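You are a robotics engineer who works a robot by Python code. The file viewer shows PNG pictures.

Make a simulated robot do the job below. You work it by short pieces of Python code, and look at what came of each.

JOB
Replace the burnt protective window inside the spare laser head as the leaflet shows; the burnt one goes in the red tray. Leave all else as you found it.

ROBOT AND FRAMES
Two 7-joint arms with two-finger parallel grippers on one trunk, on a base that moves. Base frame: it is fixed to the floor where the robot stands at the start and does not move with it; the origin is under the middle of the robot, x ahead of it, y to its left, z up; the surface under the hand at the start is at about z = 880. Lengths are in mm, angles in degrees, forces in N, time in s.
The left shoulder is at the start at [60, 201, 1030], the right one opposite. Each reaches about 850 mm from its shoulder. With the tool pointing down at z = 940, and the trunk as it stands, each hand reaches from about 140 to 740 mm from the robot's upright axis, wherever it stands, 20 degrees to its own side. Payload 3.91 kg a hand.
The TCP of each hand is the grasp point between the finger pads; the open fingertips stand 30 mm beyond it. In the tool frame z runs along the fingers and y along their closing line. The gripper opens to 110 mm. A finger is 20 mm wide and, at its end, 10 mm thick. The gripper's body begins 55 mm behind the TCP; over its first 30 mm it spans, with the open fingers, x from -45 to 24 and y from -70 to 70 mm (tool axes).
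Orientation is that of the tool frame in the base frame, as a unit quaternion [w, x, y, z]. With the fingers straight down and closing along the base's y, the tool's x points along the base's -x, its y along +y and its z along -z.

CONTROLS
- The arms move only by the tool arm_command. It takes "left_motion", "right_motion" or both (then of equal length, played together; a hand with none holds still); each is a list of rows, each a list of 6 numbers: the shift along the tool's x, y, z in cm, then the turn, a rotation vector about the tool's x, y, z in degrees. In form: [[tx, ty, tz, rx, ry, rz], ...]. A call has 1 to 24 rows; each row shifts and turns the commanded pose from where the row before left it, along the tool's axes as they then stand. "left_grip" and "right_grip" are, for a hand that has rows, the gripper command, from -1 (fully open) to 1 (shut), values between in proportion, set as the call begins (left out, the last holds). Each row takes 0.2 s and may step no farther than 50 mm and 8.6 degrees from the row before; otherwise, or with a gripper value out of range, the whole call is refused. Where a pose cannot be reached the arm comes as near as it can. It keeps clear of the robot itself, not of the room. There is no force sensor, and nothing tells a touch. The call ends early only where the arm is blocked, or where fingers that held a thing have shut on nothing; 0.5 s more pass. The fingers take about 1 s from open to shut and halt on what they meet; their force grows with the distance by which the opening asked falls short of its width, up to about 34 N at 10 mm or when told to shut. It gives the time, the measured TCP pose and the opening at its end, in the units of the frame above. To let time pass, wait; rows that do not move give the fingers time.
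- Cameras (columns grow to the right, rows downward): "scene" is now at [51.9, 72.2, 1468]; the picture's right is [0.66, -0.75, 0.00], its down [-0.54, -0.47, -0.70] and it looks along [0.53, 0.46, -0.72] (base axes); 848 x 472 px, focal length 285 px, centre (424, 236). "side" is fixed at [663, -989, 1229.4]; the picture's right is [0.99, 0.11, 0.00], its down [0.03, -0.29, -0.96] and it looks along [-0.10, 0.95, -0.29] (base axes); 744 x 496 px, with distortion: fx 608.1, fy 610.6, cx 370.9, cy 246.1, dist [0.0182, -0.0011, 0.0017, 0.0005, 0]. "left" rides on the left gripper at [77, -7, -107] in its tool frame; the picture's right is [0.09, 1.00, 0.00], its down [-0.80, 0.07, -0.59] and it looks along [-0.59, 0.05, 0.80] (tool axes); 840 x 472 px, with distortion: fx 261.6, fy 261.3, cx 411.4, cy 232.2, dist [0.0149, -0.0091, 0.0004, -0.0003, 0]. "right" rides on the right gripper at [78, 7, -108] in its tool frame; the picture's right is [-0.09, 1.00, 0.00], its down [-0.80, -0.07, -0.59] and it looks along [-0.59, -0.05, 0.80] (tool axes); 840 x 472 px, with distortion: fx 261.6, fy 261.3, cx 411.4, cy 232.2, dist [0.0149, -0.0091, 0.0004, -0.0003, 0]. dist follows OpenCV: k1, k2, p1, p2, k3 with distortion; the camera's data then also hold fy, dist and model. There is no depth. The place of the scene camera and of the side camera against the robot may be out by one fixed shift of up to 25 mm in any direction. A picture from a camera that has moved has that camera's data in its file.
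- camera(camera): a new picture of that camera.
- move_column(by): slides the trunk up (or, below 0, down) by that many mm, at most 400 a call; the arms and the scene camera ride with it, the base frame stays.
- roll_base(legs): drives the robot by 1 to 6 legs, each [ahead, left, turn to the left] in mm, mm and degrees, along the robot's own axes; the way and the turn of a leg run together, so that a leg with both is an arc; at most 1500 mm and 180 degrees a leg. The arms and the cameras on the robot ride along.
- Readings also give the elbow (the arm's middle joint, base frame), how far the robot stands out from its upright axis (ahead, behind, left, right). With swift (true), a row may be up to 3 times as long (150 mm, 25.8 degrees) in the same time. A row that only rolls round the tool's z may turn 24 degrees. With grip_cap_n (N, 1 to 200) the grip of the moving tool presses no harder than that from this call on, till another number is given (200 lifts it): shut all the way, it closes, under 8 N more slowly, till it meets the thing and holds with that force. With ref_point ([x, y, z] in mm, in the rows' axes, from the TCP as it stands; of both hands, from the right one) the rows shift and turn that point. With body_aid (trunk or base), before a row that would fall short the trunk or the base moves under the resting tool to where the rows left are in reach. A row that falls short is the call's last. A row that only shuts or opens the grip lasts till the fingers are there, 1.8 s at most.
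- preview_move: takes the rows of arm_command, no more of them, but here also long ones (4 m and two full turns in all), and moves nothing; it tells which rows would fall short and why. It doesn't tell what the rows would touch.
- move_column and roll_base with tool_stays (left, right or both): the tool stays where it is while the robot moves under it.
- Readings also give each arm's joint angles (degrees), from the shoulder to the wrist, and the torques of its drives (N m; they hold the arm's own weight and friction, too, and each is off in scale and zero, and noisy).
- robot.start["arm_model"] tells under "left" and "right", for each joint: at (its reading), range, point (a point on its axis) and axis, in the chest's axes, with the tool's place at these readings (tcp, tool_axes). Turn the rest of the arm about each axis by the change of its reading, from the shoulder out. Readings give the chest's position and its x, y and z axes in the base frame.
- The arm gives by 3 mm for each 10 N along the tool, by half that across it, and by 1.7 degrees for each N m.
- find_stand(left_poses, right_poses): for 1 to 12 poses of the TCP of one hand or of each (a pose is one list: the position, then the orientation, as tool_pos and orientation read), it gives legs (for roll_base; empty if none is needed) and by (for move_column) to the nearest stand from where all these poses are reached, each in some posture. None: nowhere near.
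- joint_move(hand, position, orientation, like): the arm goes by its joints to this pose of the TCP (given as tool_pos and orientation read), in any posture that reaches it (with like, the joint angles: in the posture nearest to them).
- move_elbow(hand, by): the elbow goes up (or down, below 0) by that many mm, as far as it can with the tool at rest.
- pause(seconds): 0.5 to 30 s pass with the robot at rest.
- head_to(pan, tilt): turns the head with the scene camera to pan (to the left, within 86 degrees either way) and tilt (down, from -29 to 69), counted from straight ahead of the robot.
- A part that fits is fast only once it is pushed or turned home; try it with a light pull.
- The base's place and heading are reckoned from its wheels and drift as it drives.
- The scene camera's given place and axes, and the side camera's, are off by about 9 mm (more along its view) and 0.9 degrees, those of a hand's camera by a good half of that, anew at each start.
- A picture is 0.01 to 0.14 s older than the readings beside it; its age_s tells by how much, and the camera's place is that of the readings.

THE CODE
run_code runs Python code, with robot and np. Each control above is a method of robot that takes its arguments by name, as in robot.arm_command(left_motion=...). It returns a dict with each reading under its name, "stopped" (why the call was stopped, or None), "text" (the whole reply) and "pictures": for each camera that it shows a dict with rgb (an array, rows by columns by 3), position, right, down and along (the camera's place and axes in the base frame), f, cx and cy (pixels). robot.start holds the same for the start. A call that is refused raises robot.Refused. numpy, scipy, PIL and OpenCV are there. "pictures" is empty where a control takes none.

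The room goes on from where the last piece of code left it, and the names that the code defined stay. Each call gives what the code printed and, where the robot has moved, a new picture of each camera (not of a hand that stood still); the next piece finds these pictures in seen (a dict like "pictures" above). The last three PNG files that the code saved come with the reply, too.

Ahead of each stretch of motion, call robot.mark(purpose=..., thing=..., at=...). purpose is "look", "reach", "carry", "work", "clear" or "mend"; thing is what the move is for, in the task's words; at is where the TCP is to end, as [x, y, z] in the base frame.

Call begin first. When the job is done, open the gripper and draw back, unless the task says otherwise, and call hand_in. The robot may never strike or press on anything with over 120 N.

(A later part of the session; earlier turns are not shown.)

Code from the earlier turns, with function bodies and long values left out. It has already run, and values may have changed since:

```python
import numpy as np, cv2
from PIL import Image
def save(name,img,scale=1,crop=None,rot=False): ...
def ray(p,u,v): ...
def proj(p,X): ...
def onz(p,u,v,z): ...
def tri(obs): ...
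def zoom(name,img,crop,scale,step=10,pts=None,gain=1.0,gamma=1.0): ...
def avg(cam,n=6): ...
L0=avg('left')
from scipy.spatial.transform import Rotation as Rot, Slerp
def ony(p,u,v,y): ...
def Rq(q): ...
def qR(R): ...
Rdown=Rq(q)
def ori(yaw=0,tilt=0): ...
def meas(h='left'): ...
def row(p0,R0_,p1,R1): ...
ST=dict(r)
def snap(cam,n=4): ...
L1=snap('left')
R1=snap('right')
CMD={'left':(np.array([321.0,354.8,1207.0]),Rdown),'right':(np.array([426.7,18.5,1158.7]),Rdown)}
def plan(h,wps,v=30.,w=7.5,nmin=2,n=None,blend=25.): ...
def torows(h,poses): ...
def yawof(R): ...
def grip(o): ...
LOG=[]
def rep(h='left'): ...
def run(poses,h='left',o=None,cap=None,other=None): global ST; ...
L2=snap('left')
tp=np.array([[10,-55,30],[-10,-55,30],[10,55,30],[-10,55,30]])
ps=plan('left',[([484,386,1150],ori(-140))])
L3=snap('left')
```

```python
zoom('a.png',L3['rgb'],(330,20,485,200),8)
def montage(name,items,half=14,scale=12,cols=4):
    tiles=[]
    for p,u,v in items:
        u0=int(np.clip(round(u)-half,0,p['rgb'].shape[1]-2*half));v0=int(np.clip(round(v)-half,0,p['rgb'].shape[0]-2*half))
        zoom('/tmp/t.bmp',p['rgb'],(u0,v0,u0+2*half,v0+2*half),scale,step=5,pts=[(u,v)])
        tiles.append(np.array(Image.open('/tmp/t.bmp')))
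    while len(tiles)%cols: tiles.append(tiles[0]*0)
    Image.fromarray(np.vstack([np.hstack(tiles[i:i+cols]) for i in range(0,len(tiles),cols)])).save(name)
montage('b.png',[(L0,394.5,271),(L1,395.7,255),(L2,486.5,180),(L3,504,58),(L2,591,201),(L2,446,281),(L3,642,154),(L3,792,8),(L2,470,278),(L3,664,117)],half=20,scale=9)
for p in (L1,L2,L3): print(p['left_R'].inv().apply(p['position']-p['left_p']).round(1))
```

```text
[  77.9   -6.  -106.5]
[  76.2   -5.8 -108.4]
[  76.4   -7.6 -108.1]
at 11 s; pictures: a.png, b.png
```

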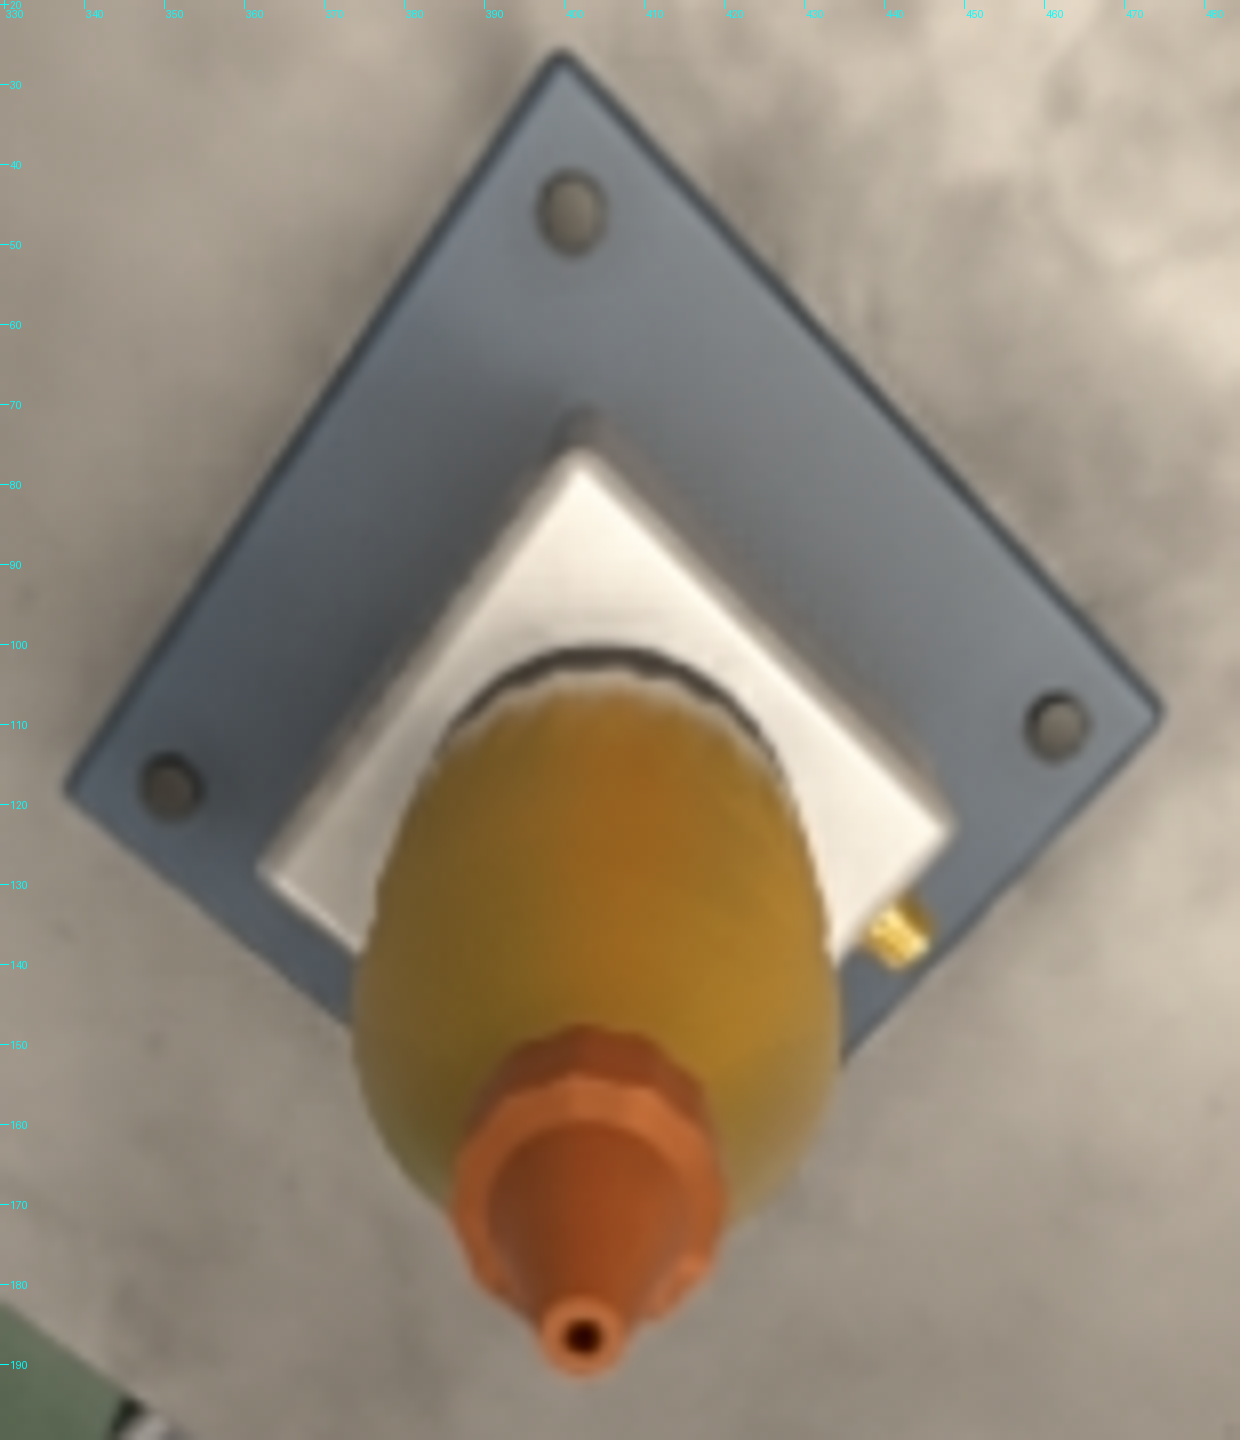

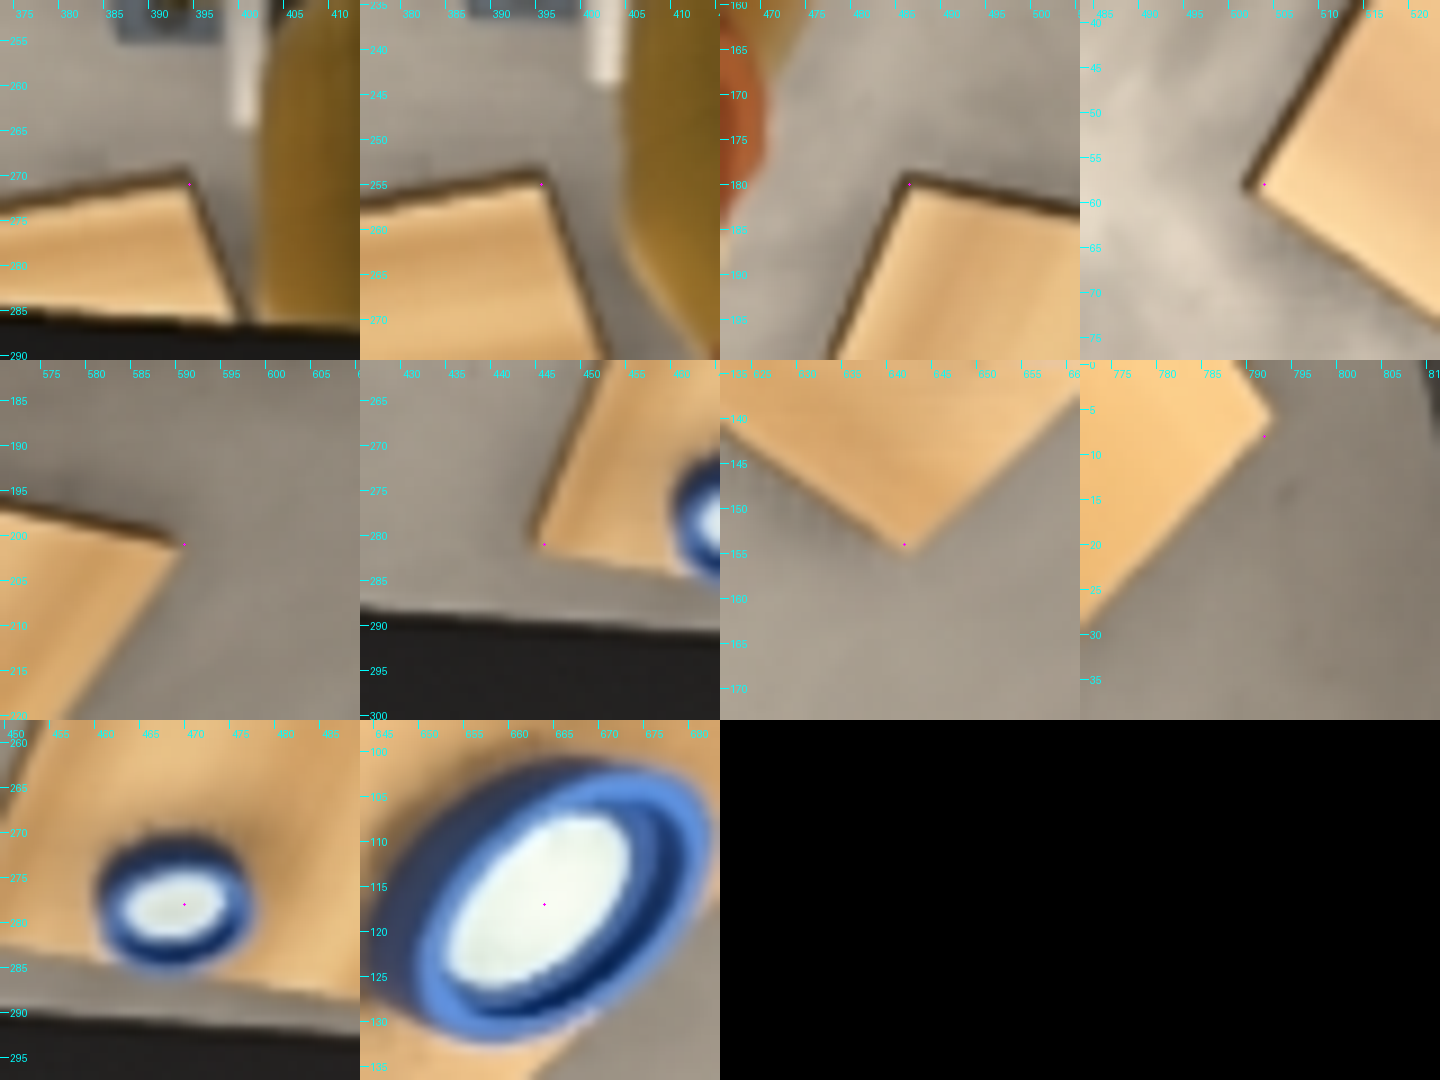

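```python
from scipy.optimize import least_squares
L0['left_p']=np.array([270.8,355.4,1206.9]);L0['left_R']=Rq([-0.001,0,1,-0.001]);L0['left_o']=110.1
def camR(p): return Rot.from_matrix(np.stack([p['right'],p['down'],p['along']],1))
V={'0':L0,'1':L1,'2':L2,'3':L3}
def nominal():
    t=np.mean([p['left_R'].inv().apply(p['position']-p['left_p']) for p in V.values()],0)
    return t,Rot.concatenate([p['left_R'].inv()*camR(p) for p in V.values()]).mean()
tn,Rn=nominal()
def toolpose(p):
    R=camR(p)*Rn.inv(); a=p['position']-R.apply(tn)
    return (a+p['left_p'])/2,Rot.concatenate([R,p['left_R']]).mean()
OB={'0':dict(nr=(391.1,210.1),nl=(445.1,211.1),fr=(392.1,251.5),fl=(440.5,252.2),b1=(394.3,270.7)),
'1':dict(nr=(392.7,185.8),nl=(450.1,186.9),fr=(393.8,232.3),fl=(444.6,233.1),b1=(395.9,254.7)),
'2':dict(nl=(425.5,68.0),fl=(489.4,105.25),nr=(394.1,138.9),tip=(461.25,187.5),b1=(486.3,180.3),b4=(445.0,281.9),b2=(590.6,201.4),gl=(468.8,278.0)),
'3':dict(fl=(401.0,46.1),nl=(350.9,118.0),fr=(461.6,110.25),tip=(402.4,186.6),b1=(503.1,58.7),b4=(642.2,155.0),b3=(793,5.8),gl=(663.3,116.7))}
KL=np.array([[261.6,0,411.4],[0,261.3,232.2],[0,0,1]]);DL=np.array(L1['dist'],float)
def pc(c): return cv2.projectPoints(np.atleast_2d(c).astype(float),np.zeros(3),np.zeros(3),KL,DL)[0][:,0]
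FT=np.array([[315,189.5],[318.3,215.3],[493,205.5],[485.7,229]])
def pts(x):
    cx,cy,zb,a,th,zt,zbd=x[:7]; P={}
    for k,(i,j) in dict(nr=(-1,-1),nl=(-1,1),fr=(1,-1),fl=(1,1)).items():
        P[k]=np.array([cx,cy,zb])+Rot.from_euler('z',th,degrees=True).apply([i*a,j*a,0])
    P['tip']=np.array([cx,cy,zt])
    for i in range(4): P['b%d'%(i+1)]=np.r_[x[7+2*i:9+2*i],zbd]
    P['gl']=x[15:18]; return P
def BA(wf=1.0,verbose=True):
    keys=list(OB)
    TP={k:toolpose(V[k]) for k in keys}
    x0=np.r_[np.zeros(6),8,[487,388,898,50,4,1103,888,601,342,784,401,859,161,679,102,728,155,895],np.zeros(6*len(keys))]
    def f(x,show=False):
        tc=tn+x[:3];Rc=Rot.from_rotvec(x[3:6],degrees=True)*Rn;P=pts(x[7:25]);res=[x[:3]/5,x[3:6]/.6]
        w=x[6];e=pc(Rc.inv().apply(np.array([[w,-55,30],[-w,-55,30],[w,55,30],[-w,55,30]])-tc))-FT
        res.append(e.ravel()*wf)
        if show: print('fing',e.round(1).tolist())
        for i,k in enumerate(keys):
            d=x[25+6*i:31+6*i];p,R=TP[k];p=p+d[:3];R=Rot.from_rotvec(d[3:],degrees=True)*R
            res+= [d[:3]/(np.array([2,2,.5]) if k=='0' else .5),d[3:]/.08]
            X=np.array([P[n] for n in OB[k]]);e=pc(Rc.inv().apply(R.inv().apply(X-p)-tc))-np.array(list(OB[k].values()))
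            res.append(e.ravel()/.3)
            if show: print(k,p.round(1),d.round(2),np.abs(e).max().round(2))
        return np.concatenate(res)
    s=least_squares(f,x0);x=s.x;sd=np.sqrt(np.diag(np.linalg.pinv(s.jac.T@s.jac)))
    if verbose: f(x,True)
    print('cam',(tn+x[:3]).round(1),x[3:7].round(2),'sd',sd[:6].round(2));print('head',x[7:14].round(1),sd[7:14].round(1),'board',x[14:22].round(0),'glass',x[22:25].round(1),'cost',round(s.cost,1))
    return tn+x[:3],Rot.from_rotvec(x[3:6],degrees=True)*Rn,pts(x[7:25]),x
BA(0.01);tc,Rc,PT,xx=BA(1.0)
```

```text
fing [[-3.6, 4.9], [-3.2, 5.2], [1.3, 4.6], [0.6, 5.2]]
0 [ 271.4  355.2 1206.5] [ 1.06 -0.15  0.13 -0.01 -0.04 -0.  ] 0.37
1 [ 321.   354.7 1207.2] [ 0.09  0.17  0.09  0.03 -0.01 -0.02] 0.3
2 [ 443.1  378.7 1190. ] [-0.43 -0.04 -0.1  -0.    0.04 -0.09] 0.57
3 [ 481.2  385.2 1151. ] [ 0.27 -0.12 -0.12  0.01 -0.04  0.13] 0.29
cam [  87.8   -4.1 -107.2] [-0.11  0.18 -0.62  9.26] sd [1.92 1.23 4.98 0.09 0.14 0.41]
head [ 487.5  393.   896.2   50.5    4.4 1101.7  883.1] [0.8 0.8 6.2 0.5 0.4 5.4 6.4] board [612. 354. 799. 416. 881. 172. 693. 110.] glass [725.2 155.5 893.7] cost 12.6
fing [[-0.3, 0.1], [-0.2, -0.1], [0.1, 0.0], [-0.4, 0.1]]
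0 [ 271.5  355.1 1206.5] [ 1.14 -0.19  0.13 -0.01 -0.04 -0.  ] 0.37
1 [ 321.   354.7 1207.1] [ 0.07  0.21  0.07  0.03 -0.01 -0.02] 0.29
2 [ 443.1  378.9 1190. ] [-0.41  0.16 -0.14  0.    0.04 -0.09] 0.57
3 [ 481.2  385.  1151.1] [ 0.27 -0.36 -0.05  0.01 -0.03  0.13] 0.28
cam [  87.3   -4.8 -112.4] [-0.12  0.18 -0.77  9.16] sd [0.66 0.6  0.81 0.08 0.13 0.25]
head [ 487.   393.   902.6   50.3    4.6 1107.5  889.7] [0.5 0.5 1.9 0.3 0.3 0.9 2.5] board [611. 354. 798. 417. 880. 174. 693. 112.] glass [724.5 156.9 900.2] cost 13.6
at 11 s; pictures: none, as the robot has not moved
```

```python
print(pc(Rc.inv().apply(np.array([[24,0,-55],[24,-50,-55],[24,50,-55]])-tc)))
p3,R3_=toolpose(L3); print((R3_*ori(-140).inv()).as_rotvec(degrees=True))
CMD['left']=(np.array([481.4,385.0,1150.8]),Rot.from_rotvec([-.2,0.02,-.08],degrees=True)*ori(-140))
AX=np.array([487.,393.])
ps=plan('left',[([*AX,1120],ori(-148)),([*AX,1058],ori(-150))],v=20)
run(ps,o=72)
L4=snap('left');C4=snap('scene');D4=snap('side');R4=snap('right')
zoom('a.png',D4['rgb'],(320,80,410,200),10)
zoom('b.png',L4['rgb'],(280,30,540,320),4,step=20)
```

```text
[[405.86360443 285.85575314]
 [243.66249198 275.04811523]
 [556.33816551 296.35855762]]
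[-0.23747334  0.00282692 -0.09005178]
left t 12.9 stop None pos [ 488.   392.9 1057.7] err [ 1.  -0.1 -0.3] yaw -149.9 rerr [ 0.14 -0.08  0.13] open 72.3 
   j [17.0, 13.8, 3.1, 84.2, -20.9, 77.6, -160.2] tq [-4.39, -11.49, 2.51, -5.87, 0.02, -0.07, 0.08] chest z 1030.8
at 13 s; pictures: scene, left, side, a.png, b.png
```

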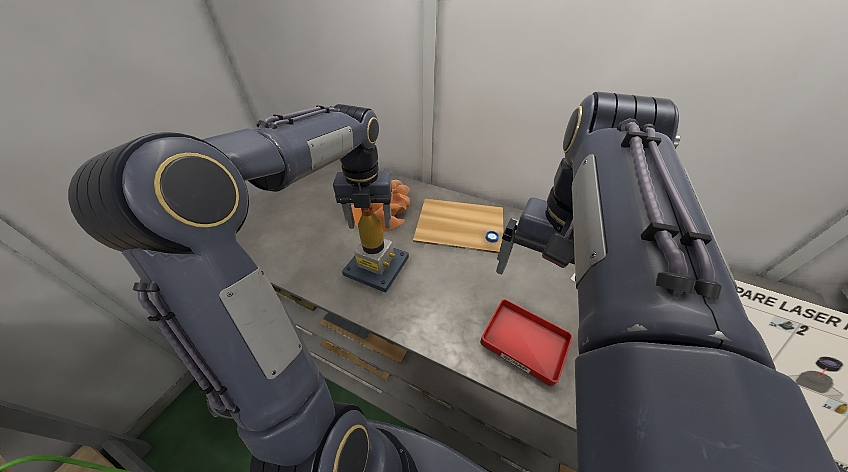

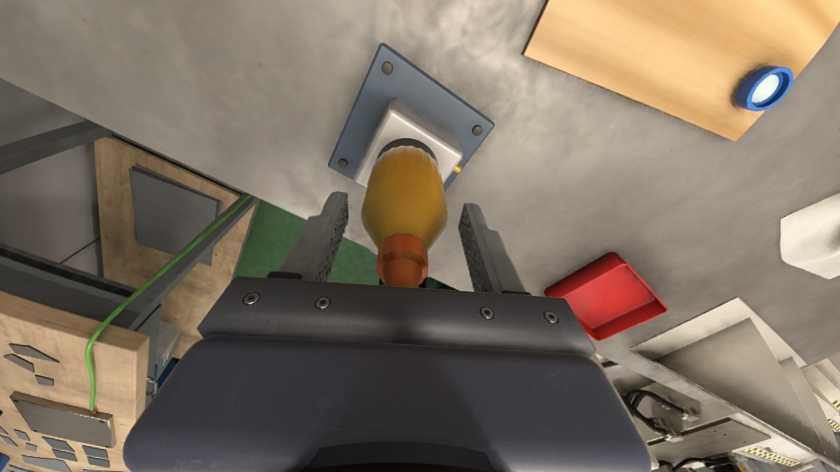

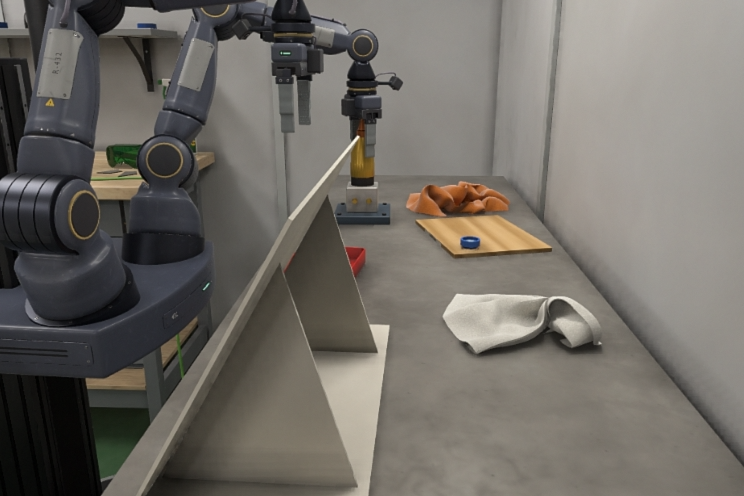

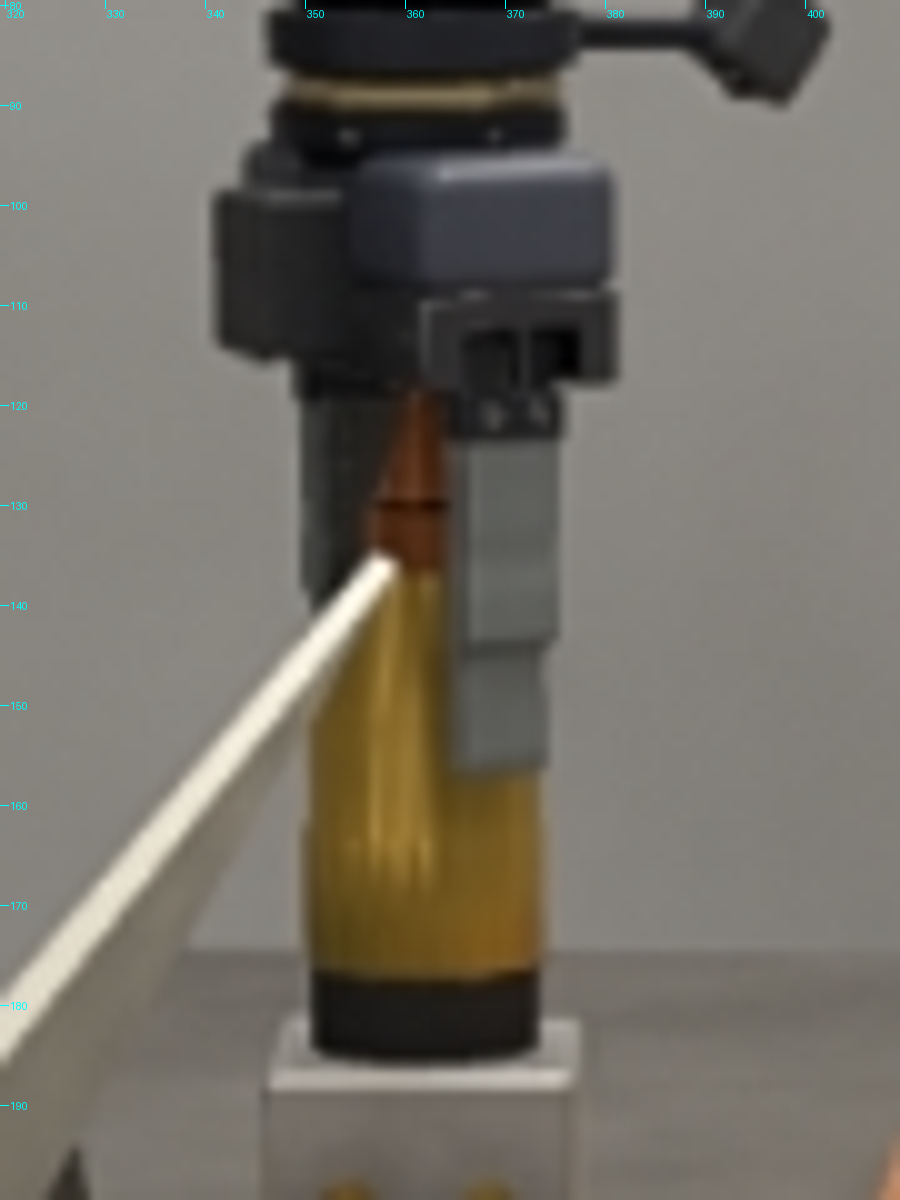

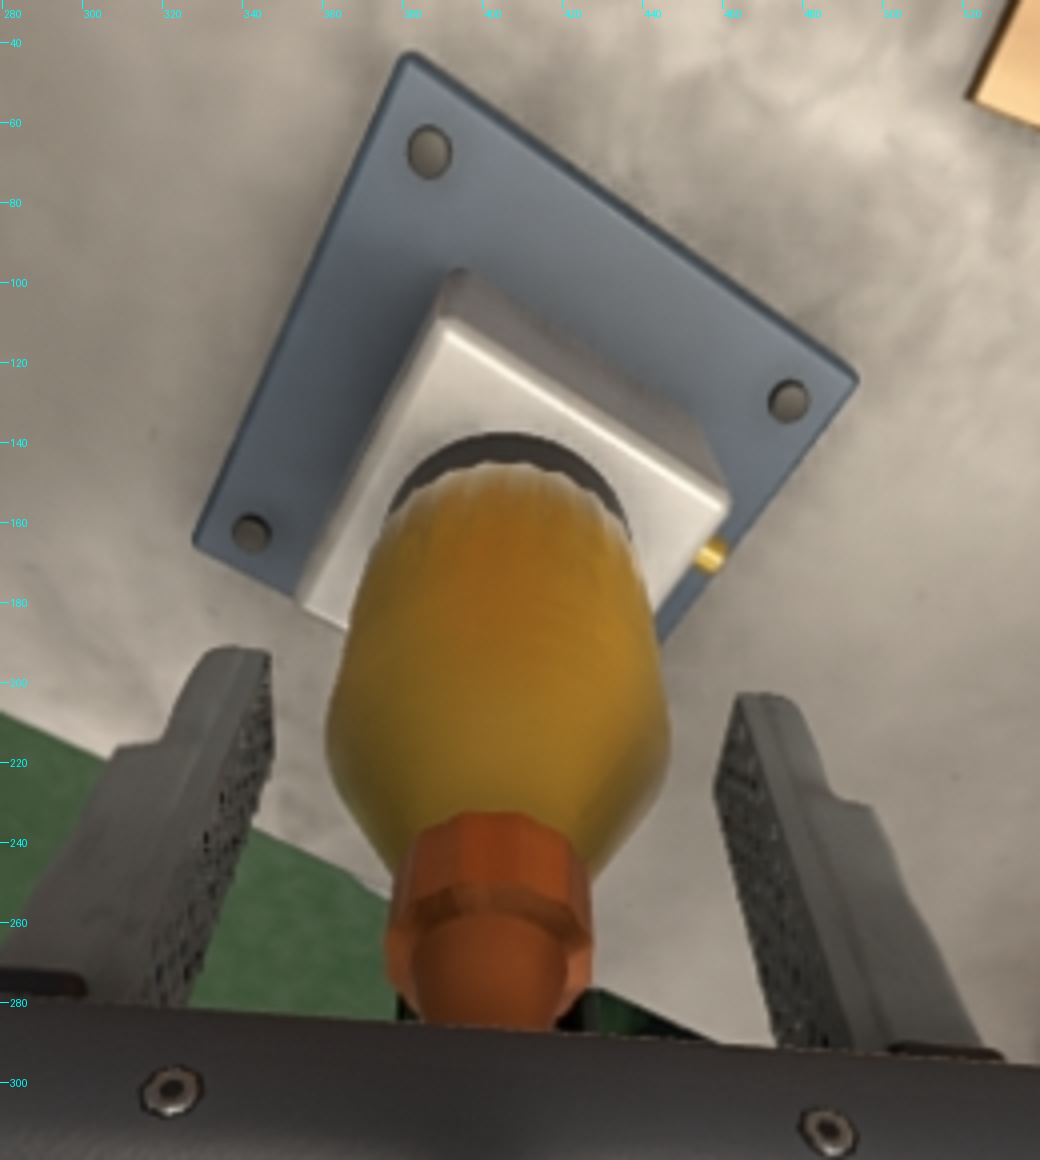

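```python
from scipy.ndimage import map_coordinates, gaussian_filter
def lproj(pose,X):
    p,R=pose; return pc(Rc.inv().apply(R.inv().apply(np.atleast_2d(np.array(X,float))-p)-tc))
def lray(pose,u,v):
    p,R=pose;x,y=cv2.undistortPoints(np.array([[[u,v]]],float),KL,DL)[0,0]
    return p+R.apply(tc),R.apply(Rc.apply([x,y,1]))
def lz(pose,u,v,z):
    o,r=lray(pose,u,v);return o+r*(z-o[2])/r[2]
def circ(c,r,z,n=48):
    a=np.linspace(0,2*np.pi,n,endpoint=False);return np.c_[c[0]+r*np.cos(a),c[1]+r*np.sin(a),np.full(n,z)]
V['4']=L4;OB['4']=dict(fl=(387.0,67.5),fr=(476.75,129.75),nl=(342.5,163.0),b1=(523,54.5))
im=L4['rgb'];m=(im[60:115,735:800].min(2)>170)&(im[60:115,735:800,2]>190);ys,xs=np.nonzero(m);print(xs.mean()+735,ys.mean()+60)
OB['4']['gl']=(xs.mean()+735,ys.mean()+60)
tc,Rc,PT,xx=BA()
def bapose(k):
    i=list(OB).index(k);d=xx[25+6*i:31+6*i];p,R=toolpose(V[k]);return p+d[:3],Rot.from_rotvec(d[3:],degrees=True)*R
c=PT['tip'][:2]
zoom('a.png',L4['rgb'],(330,120,480,300),7,pts=np.vstack([lproj(bapose('4'),circ(c,r,z)) for r,z in[(26.5,959),(27.8,978.5),(26.6,1036),(13,1069),(13,1082)]]))
zoom('b.png',R4['rgb'],(700,100,840,280),6)
```

```text
765.2146118721461 88.52283105022832
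fing [[-0.1, 0.1], [-0.1, -0.1], [0.1, 0.1], [-0.4, 0.2]]
0 [ 271.4  355.1 1206.5] [ 1.01 -0.17  0.09 -0.01 -0.03  0.  ] 0.34
1 [ 320.9  354.7 1207.1] [ 0.03  0.22  0.02  0.03  0.   -0.01] 0.23
2 [ 443.1  378.8 1189.9] [-0.43  0.06 -0.16 -0.01  0.03 -0.06] 0.55
3 [ 481.1  384.9 1151.1] [ 0.19 -0.47 -0.08 -0.01 -0.03  0.17] 0.42
4 [ 487.7  393.1 1058.3] [ 0.15  0.2   0.13  0.03 -0.01 -0.09] 0.2
cam [  87.3   -4.8 -112.5] [-0.1   0.22 -0.77  9.17] sd [0.64 0.58 0.76 0.08 0.1  0.24]
head [ 486.9  392.9  902.    50.3    4.6 1107.4  888.8] [0.4 0.4 1.3 0.2 0.3 0.9 1.7] board [611. 354. 798. 417. 881. 174. 693. 111.] glass [725.1 156.7 899.6] cost 16.5
at 13 s; pictures: a.png, b.png
```

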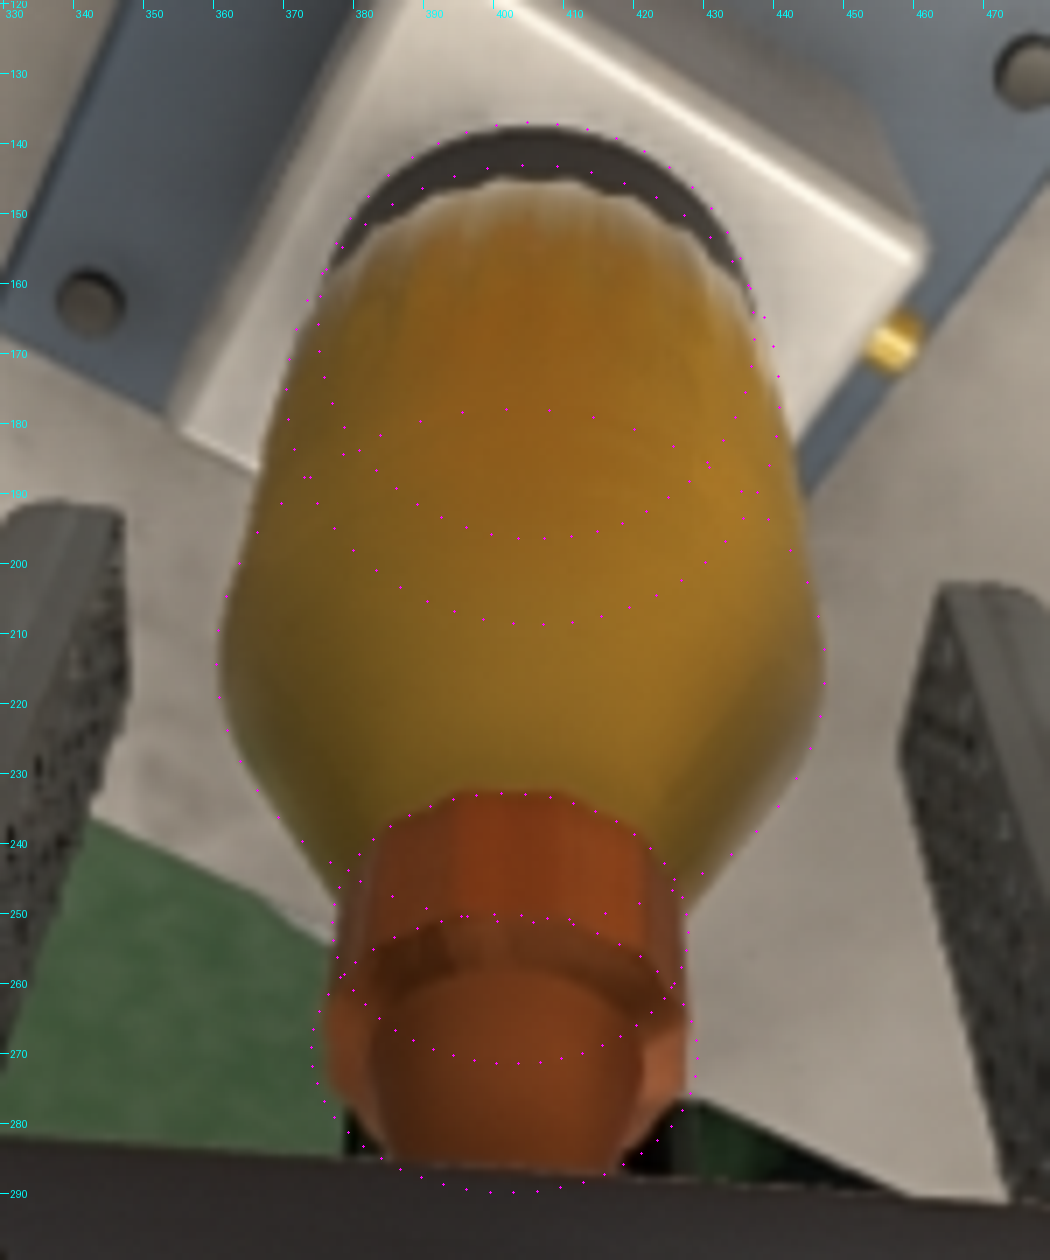

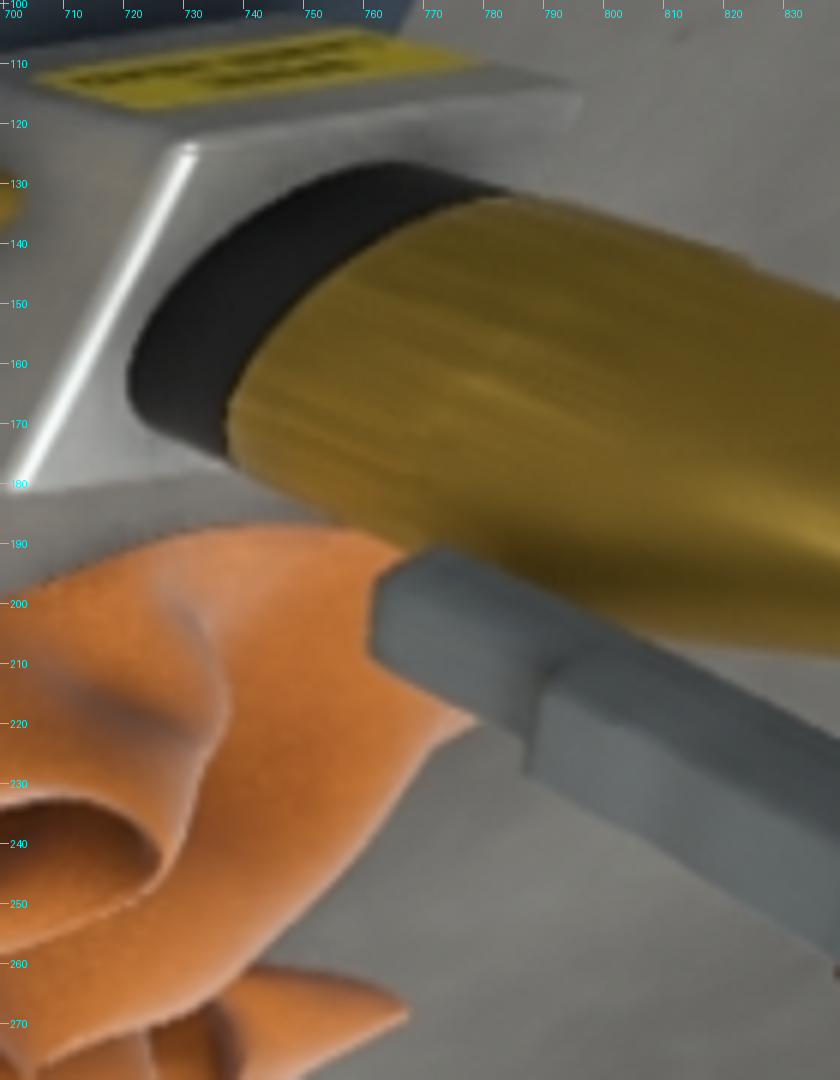

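```python
AX=np.array([486.9,392.9])
CMD['left']=(CMD['left'][0]+[.6,.1,.3],CMD['left'][1])
run([(np.r_[AX,1055.5],ori(-150))]*5,o=0)
L5=snap('left');R5=snap('right');D5=snap('side')
robot.mark(purpose="work",thing="cone of the laser head (unscrew)",at=[*AX,1057])
def twist(y0,y1,z0,z1,step=15.):
    N=max(2,int(np.ceil(abs(y1-y0)/step))+1);wt=np.ones(N);wt[0]=wt[-1]=.5;t=np.cumsum(wt)/wt.sum()
    return [(np.r_[AX,z0+(z1-z0)*a],ori(y0+(y1-y0)*a)) for a in t]
run(twist(-150,-60,1055.5,1056.3,8.4))
L6=snap('left');R6=snap('right');D6=snap('side')
def side_by(name,ps,crop,scale,step=10,**kw):
    t=[]
    for p in ps: zoom('/tmp/t.bmp',p['rgb'],crop,scale,step,**kw);t.append(np.array(Image.open('/tmp/t.bmp')))
    Image.fromarray(np.hstack(t)).save(name)
side_by('a.png',[L5,L6],(320,60,490,300),4)
side_by('b.png',[R5,R6],(700,100,840,230),5,gamma=.7)
```

```text
left t 14.1 stop None pos [ 488.2  392.5 1055.7] err [ 1.3 -0.4  0.2] yaw -150.0 rerr [0.16 0.28 0.02] open 55.2 
   j [17.1, 13.9, 3.0, 84.5, -20.9, 77.4, -160.3] tq [-4.62, -11.17, 2.99, -6.45, 0.32, -0.37, 0.06] chest z 1030.8
left t 17.0 stop None pos [ 487.4  392.6 1056.6] err [ 0.5 -0.3  0.3] yaw -60.2 rerr [ 0.02  0.26 -0.16] open 55.2 
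   j [9.0, 13.9, -7.0, 84.5, -18.3, 76.8, -72.3] tq [-3.82, -11.25, 1.65, -4.6, 0.29, 1.09, 0.13] chest z 1030.9
at 17 s; pictures: scene, left, side, a.png, b.png
```

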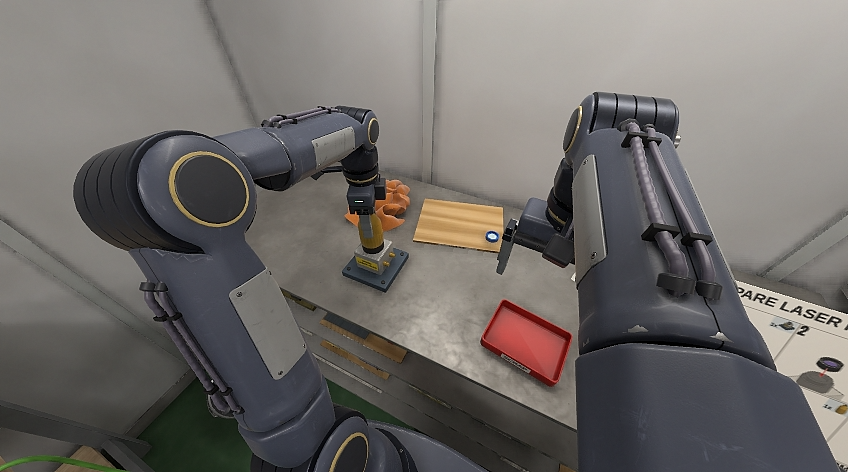

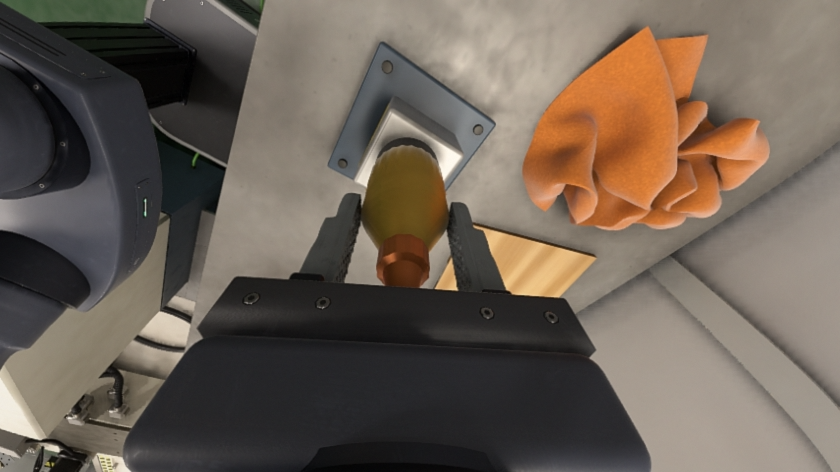

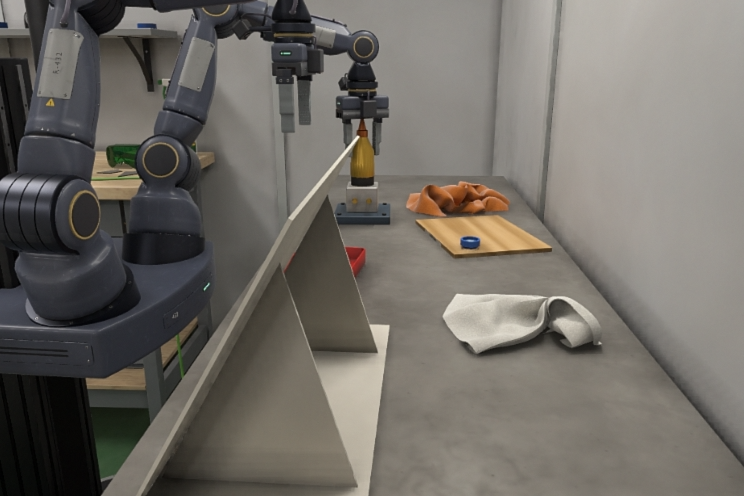

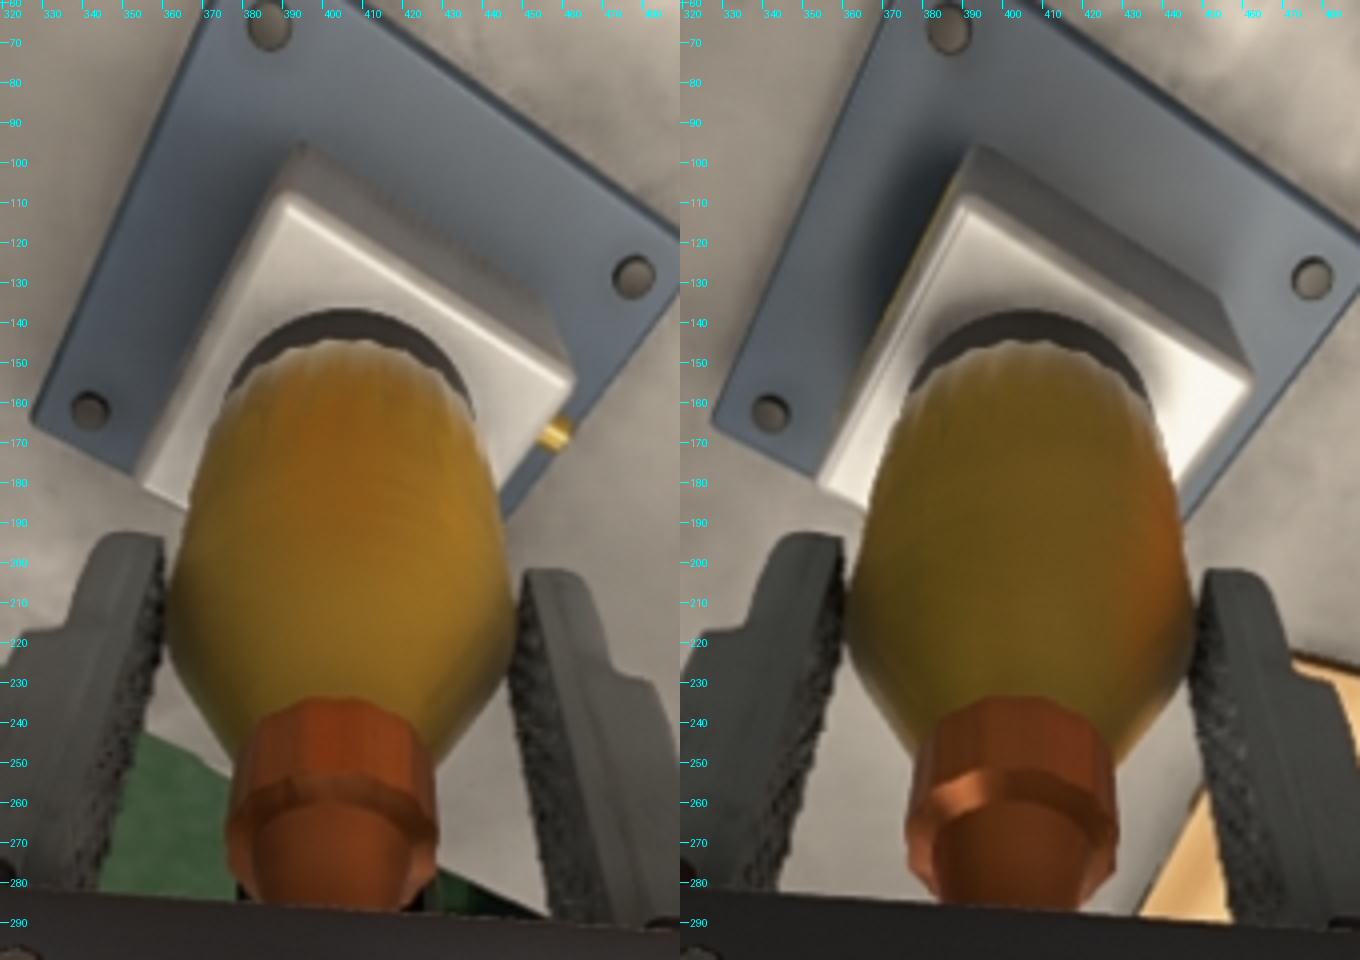

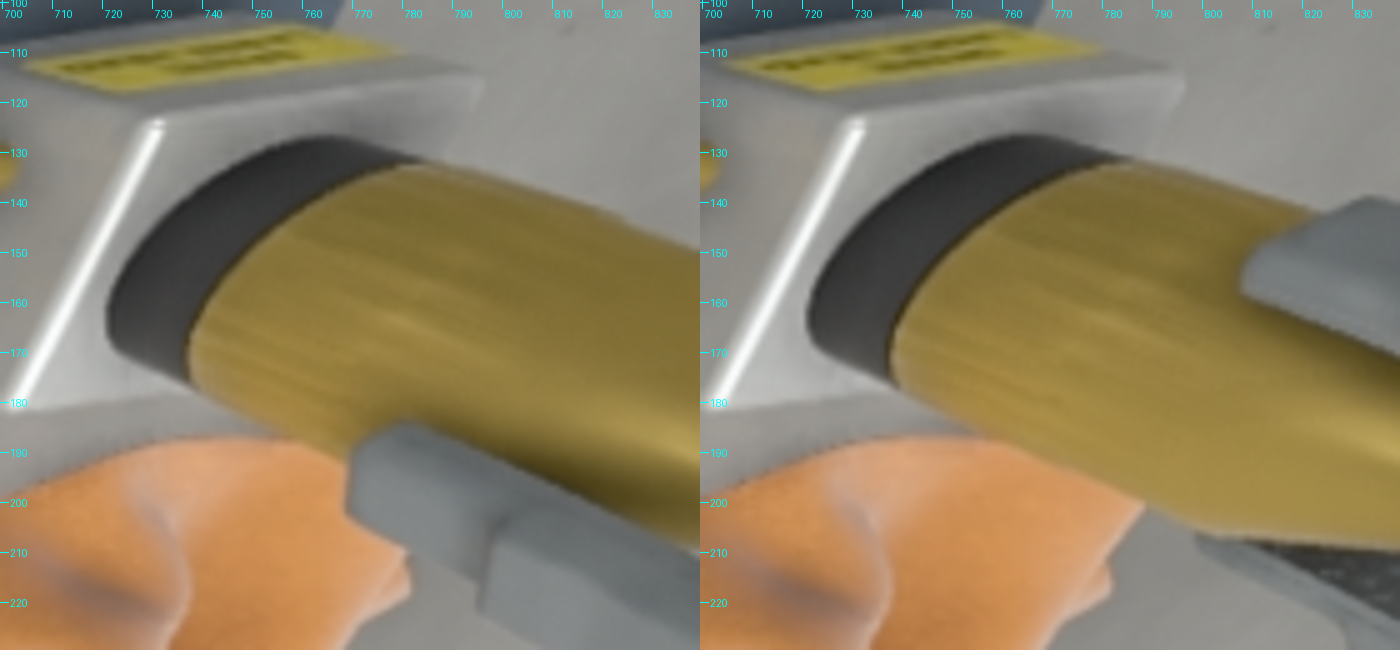

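```python
def edgepos(p):
    im=p['rgb'];out=[];out2=[]
    d=np.array([.92,.39])
    for s in [(741,160),(745,154),(750,148.5),(755,144),(760,140.5),(738.5,166)]:
        t=np.arange(-6,16,.1);uv=np.array(s)+t[:,None]*d
        g=map_coordinates(im[...,0],[uv[:,1],uv[:,0]],order=3);dg=np.gradient(gaussian_filter(g,4));out.append(t[np.argmax(dg)])
        t=np.arange(-26,-10,.1);uv=np.array(s)+t[:,None]*d
        g=map_coordinates(im[...,0],[uv[:,1],uv[:,0]],order=3);dg=np.gradient(gaussian_filter(g,4));out2.append(t[np.argmin(dg)])
    return np.mean(out),np.mean(out2)
a=proj(R5,[[470,371,978],[470,371,988]]);kpx=np.linalg.norm(a[1]-a[0])/10;print(a,kpx)
for p in (R1,R4,R5,R6): print(np.round(edgepos(p),2))
```

```text
[[735.76317917 141.84012221]
 [744.73181558 144.93077391]] 0.9486230384394935
[  0.48 -19.  ]
[  0.43 -19.88]
[  0.47 -19.9 ]
[  0.83 -19.  ]
at 17 s; pictures: none, as the robot has not moved
```

```python
ps=twist(-60,175,1056.3,1058.5,15)
print(len(ps),robot.preview_move(left_motion=torows('left',ps))['text'])
run(ps)
L7=snap('left');R7=snap('right');D7=snap('side')
print(np.round(edgepos(R7),2),toolpose(L7)[0])
side_by('a.png',[L5,L7],(320,60,490,300),4)
side_by('b.png',[R5,R7],(700,100,840,230),5,gamma=.7)
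```

```text
17 every row is in reach
left t 20.8 stop None pos [ 488.   393.7 1057.3] err [ 1.1  0.8 -1.2] yaw 175.3 rerr [0.24 0.22 0.3 ] open 55.2 
   j [-14.3, 16.4, -37.5, 84.4, -9.3, 75.3, 155.6] tq [-4.36, -8.89, 0.91, -7.46, 0.17, -0.13, 0.07] chest z 1030.0
[  1.6  -19.87] [ 487.49755217  393.04640203 1057.50190932]
at 21 s; pictures: scene, left, side, a.png, b.png
```

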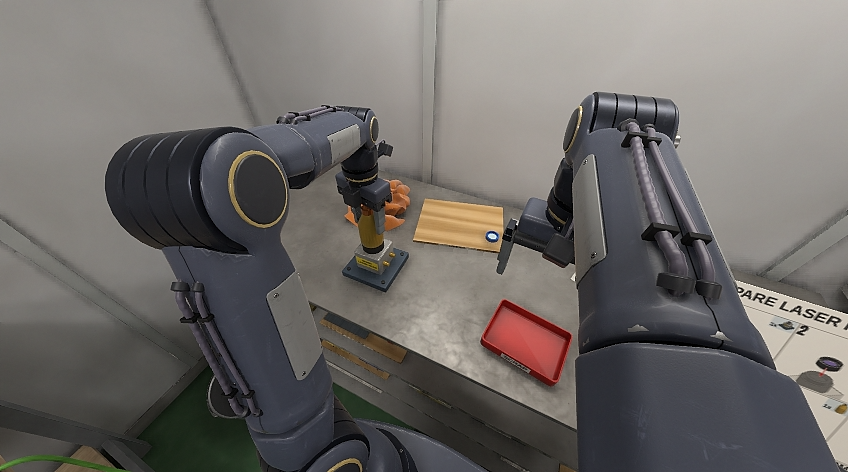

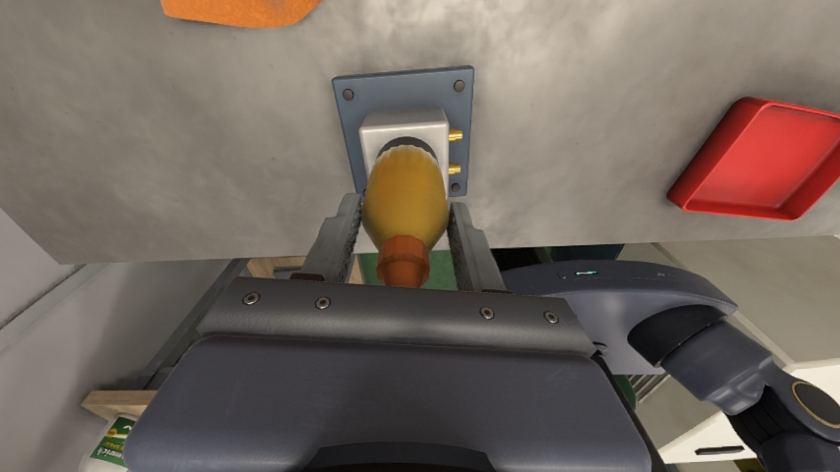

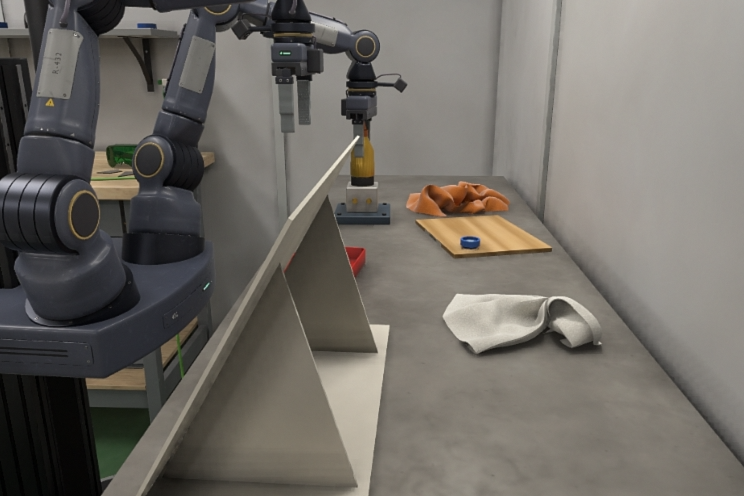

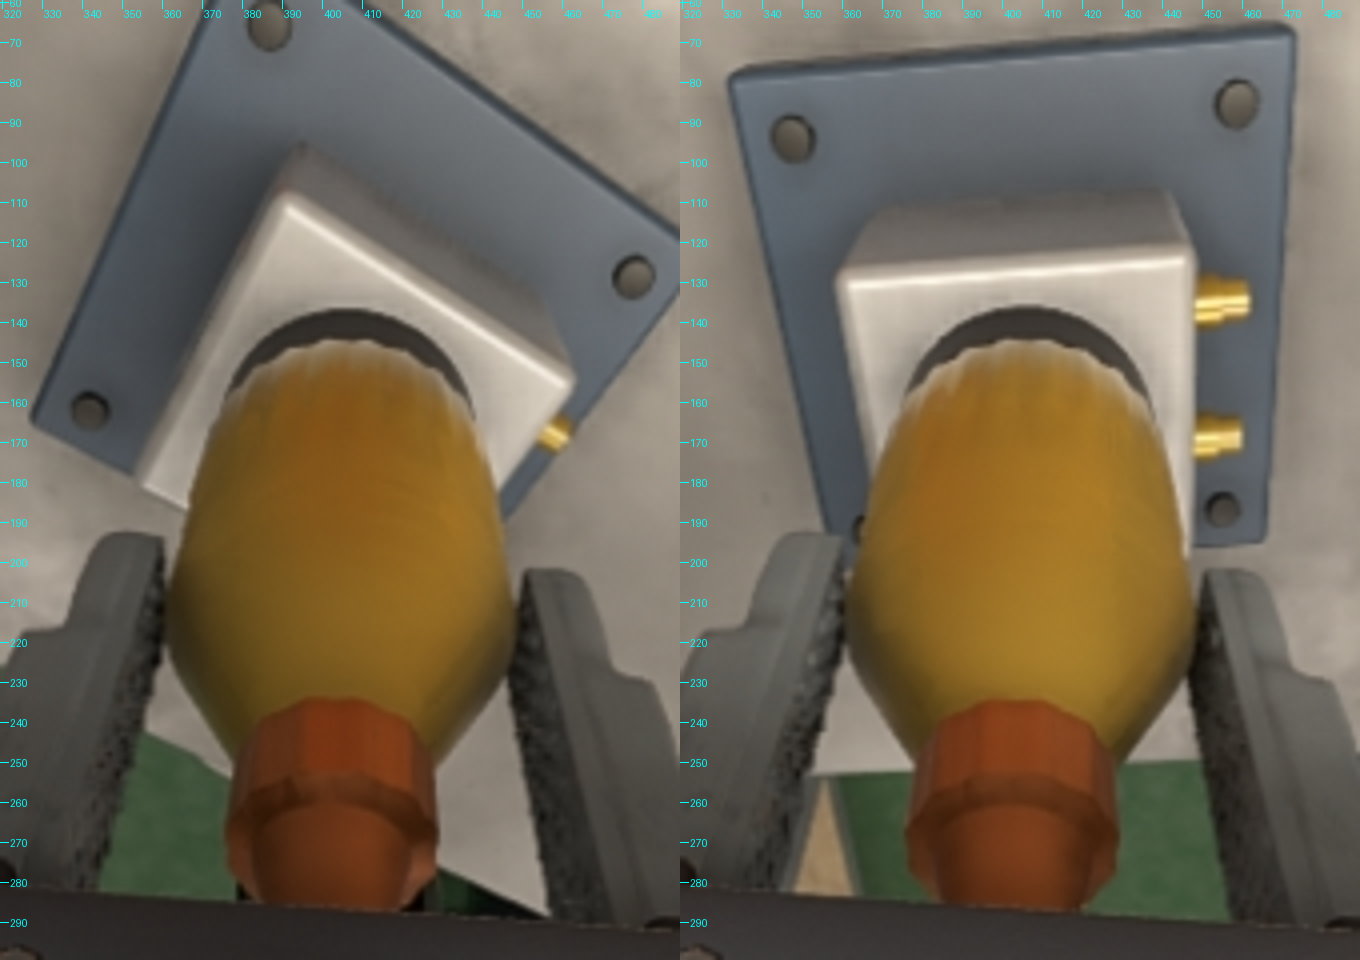

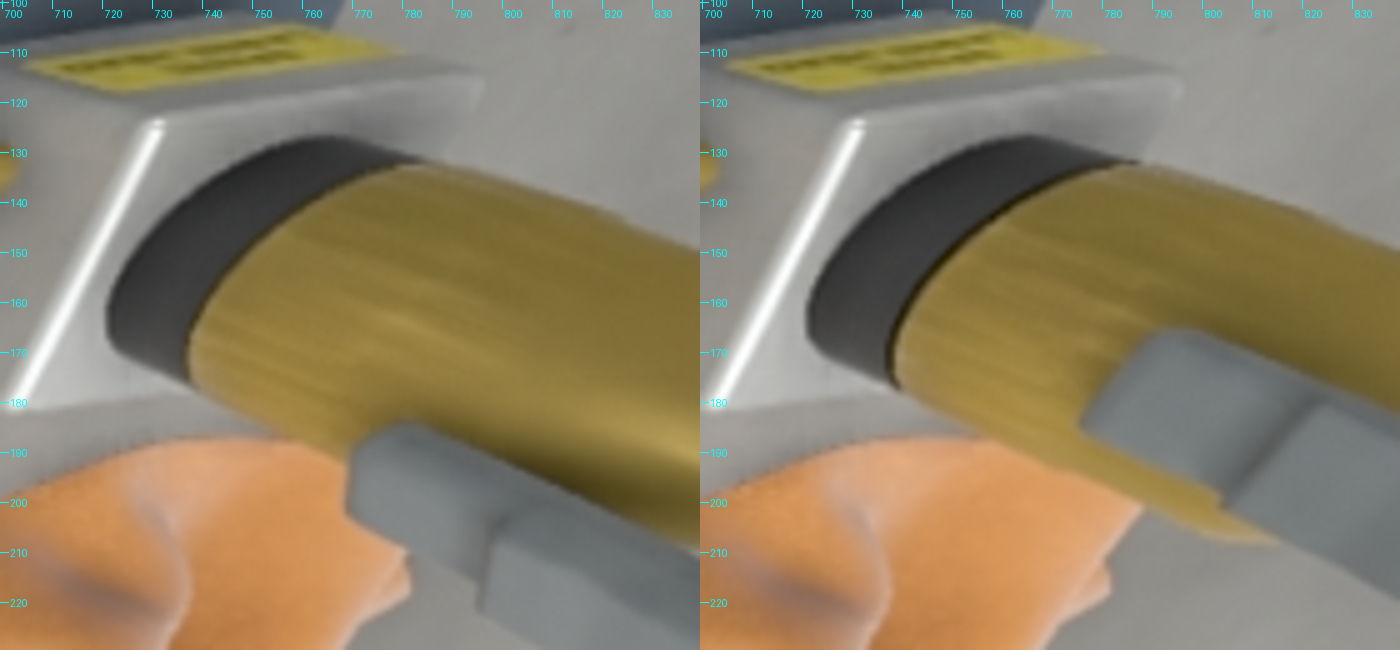

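```python
run([(np.r_[AX,1060],ori(180)),(np.r_[AX,1061],ori(185))])
L8=snap('left');R8=snap('right');D8=snap('side')
print(np.round(edgepos(R8),2),toolpose(L8)[0])
side_by('b.png',[R7,R8],(700,100,840,230),5,gamma=.7)
```

```text
left t 21.5 stop None pos [ 488.   393.6 1057.3] err [ 1.1  0.7 -3.7] yaw -174.8 rerr [0.1  0.23 0.16] open 55.2 
   j [-15.7, 16.5, -39.1, 84.5, -8.8, 75.3, 165.3] tq [-6.11, -10.2, 1.43, -8.34, 0.42, 0.33, 0.11] chest z 1030.2
[  1.63 -19.  ] [ 487.29742204  393.16442364 1057.29186082]
at 21 s; pictures: scene, left, side, b.png
```

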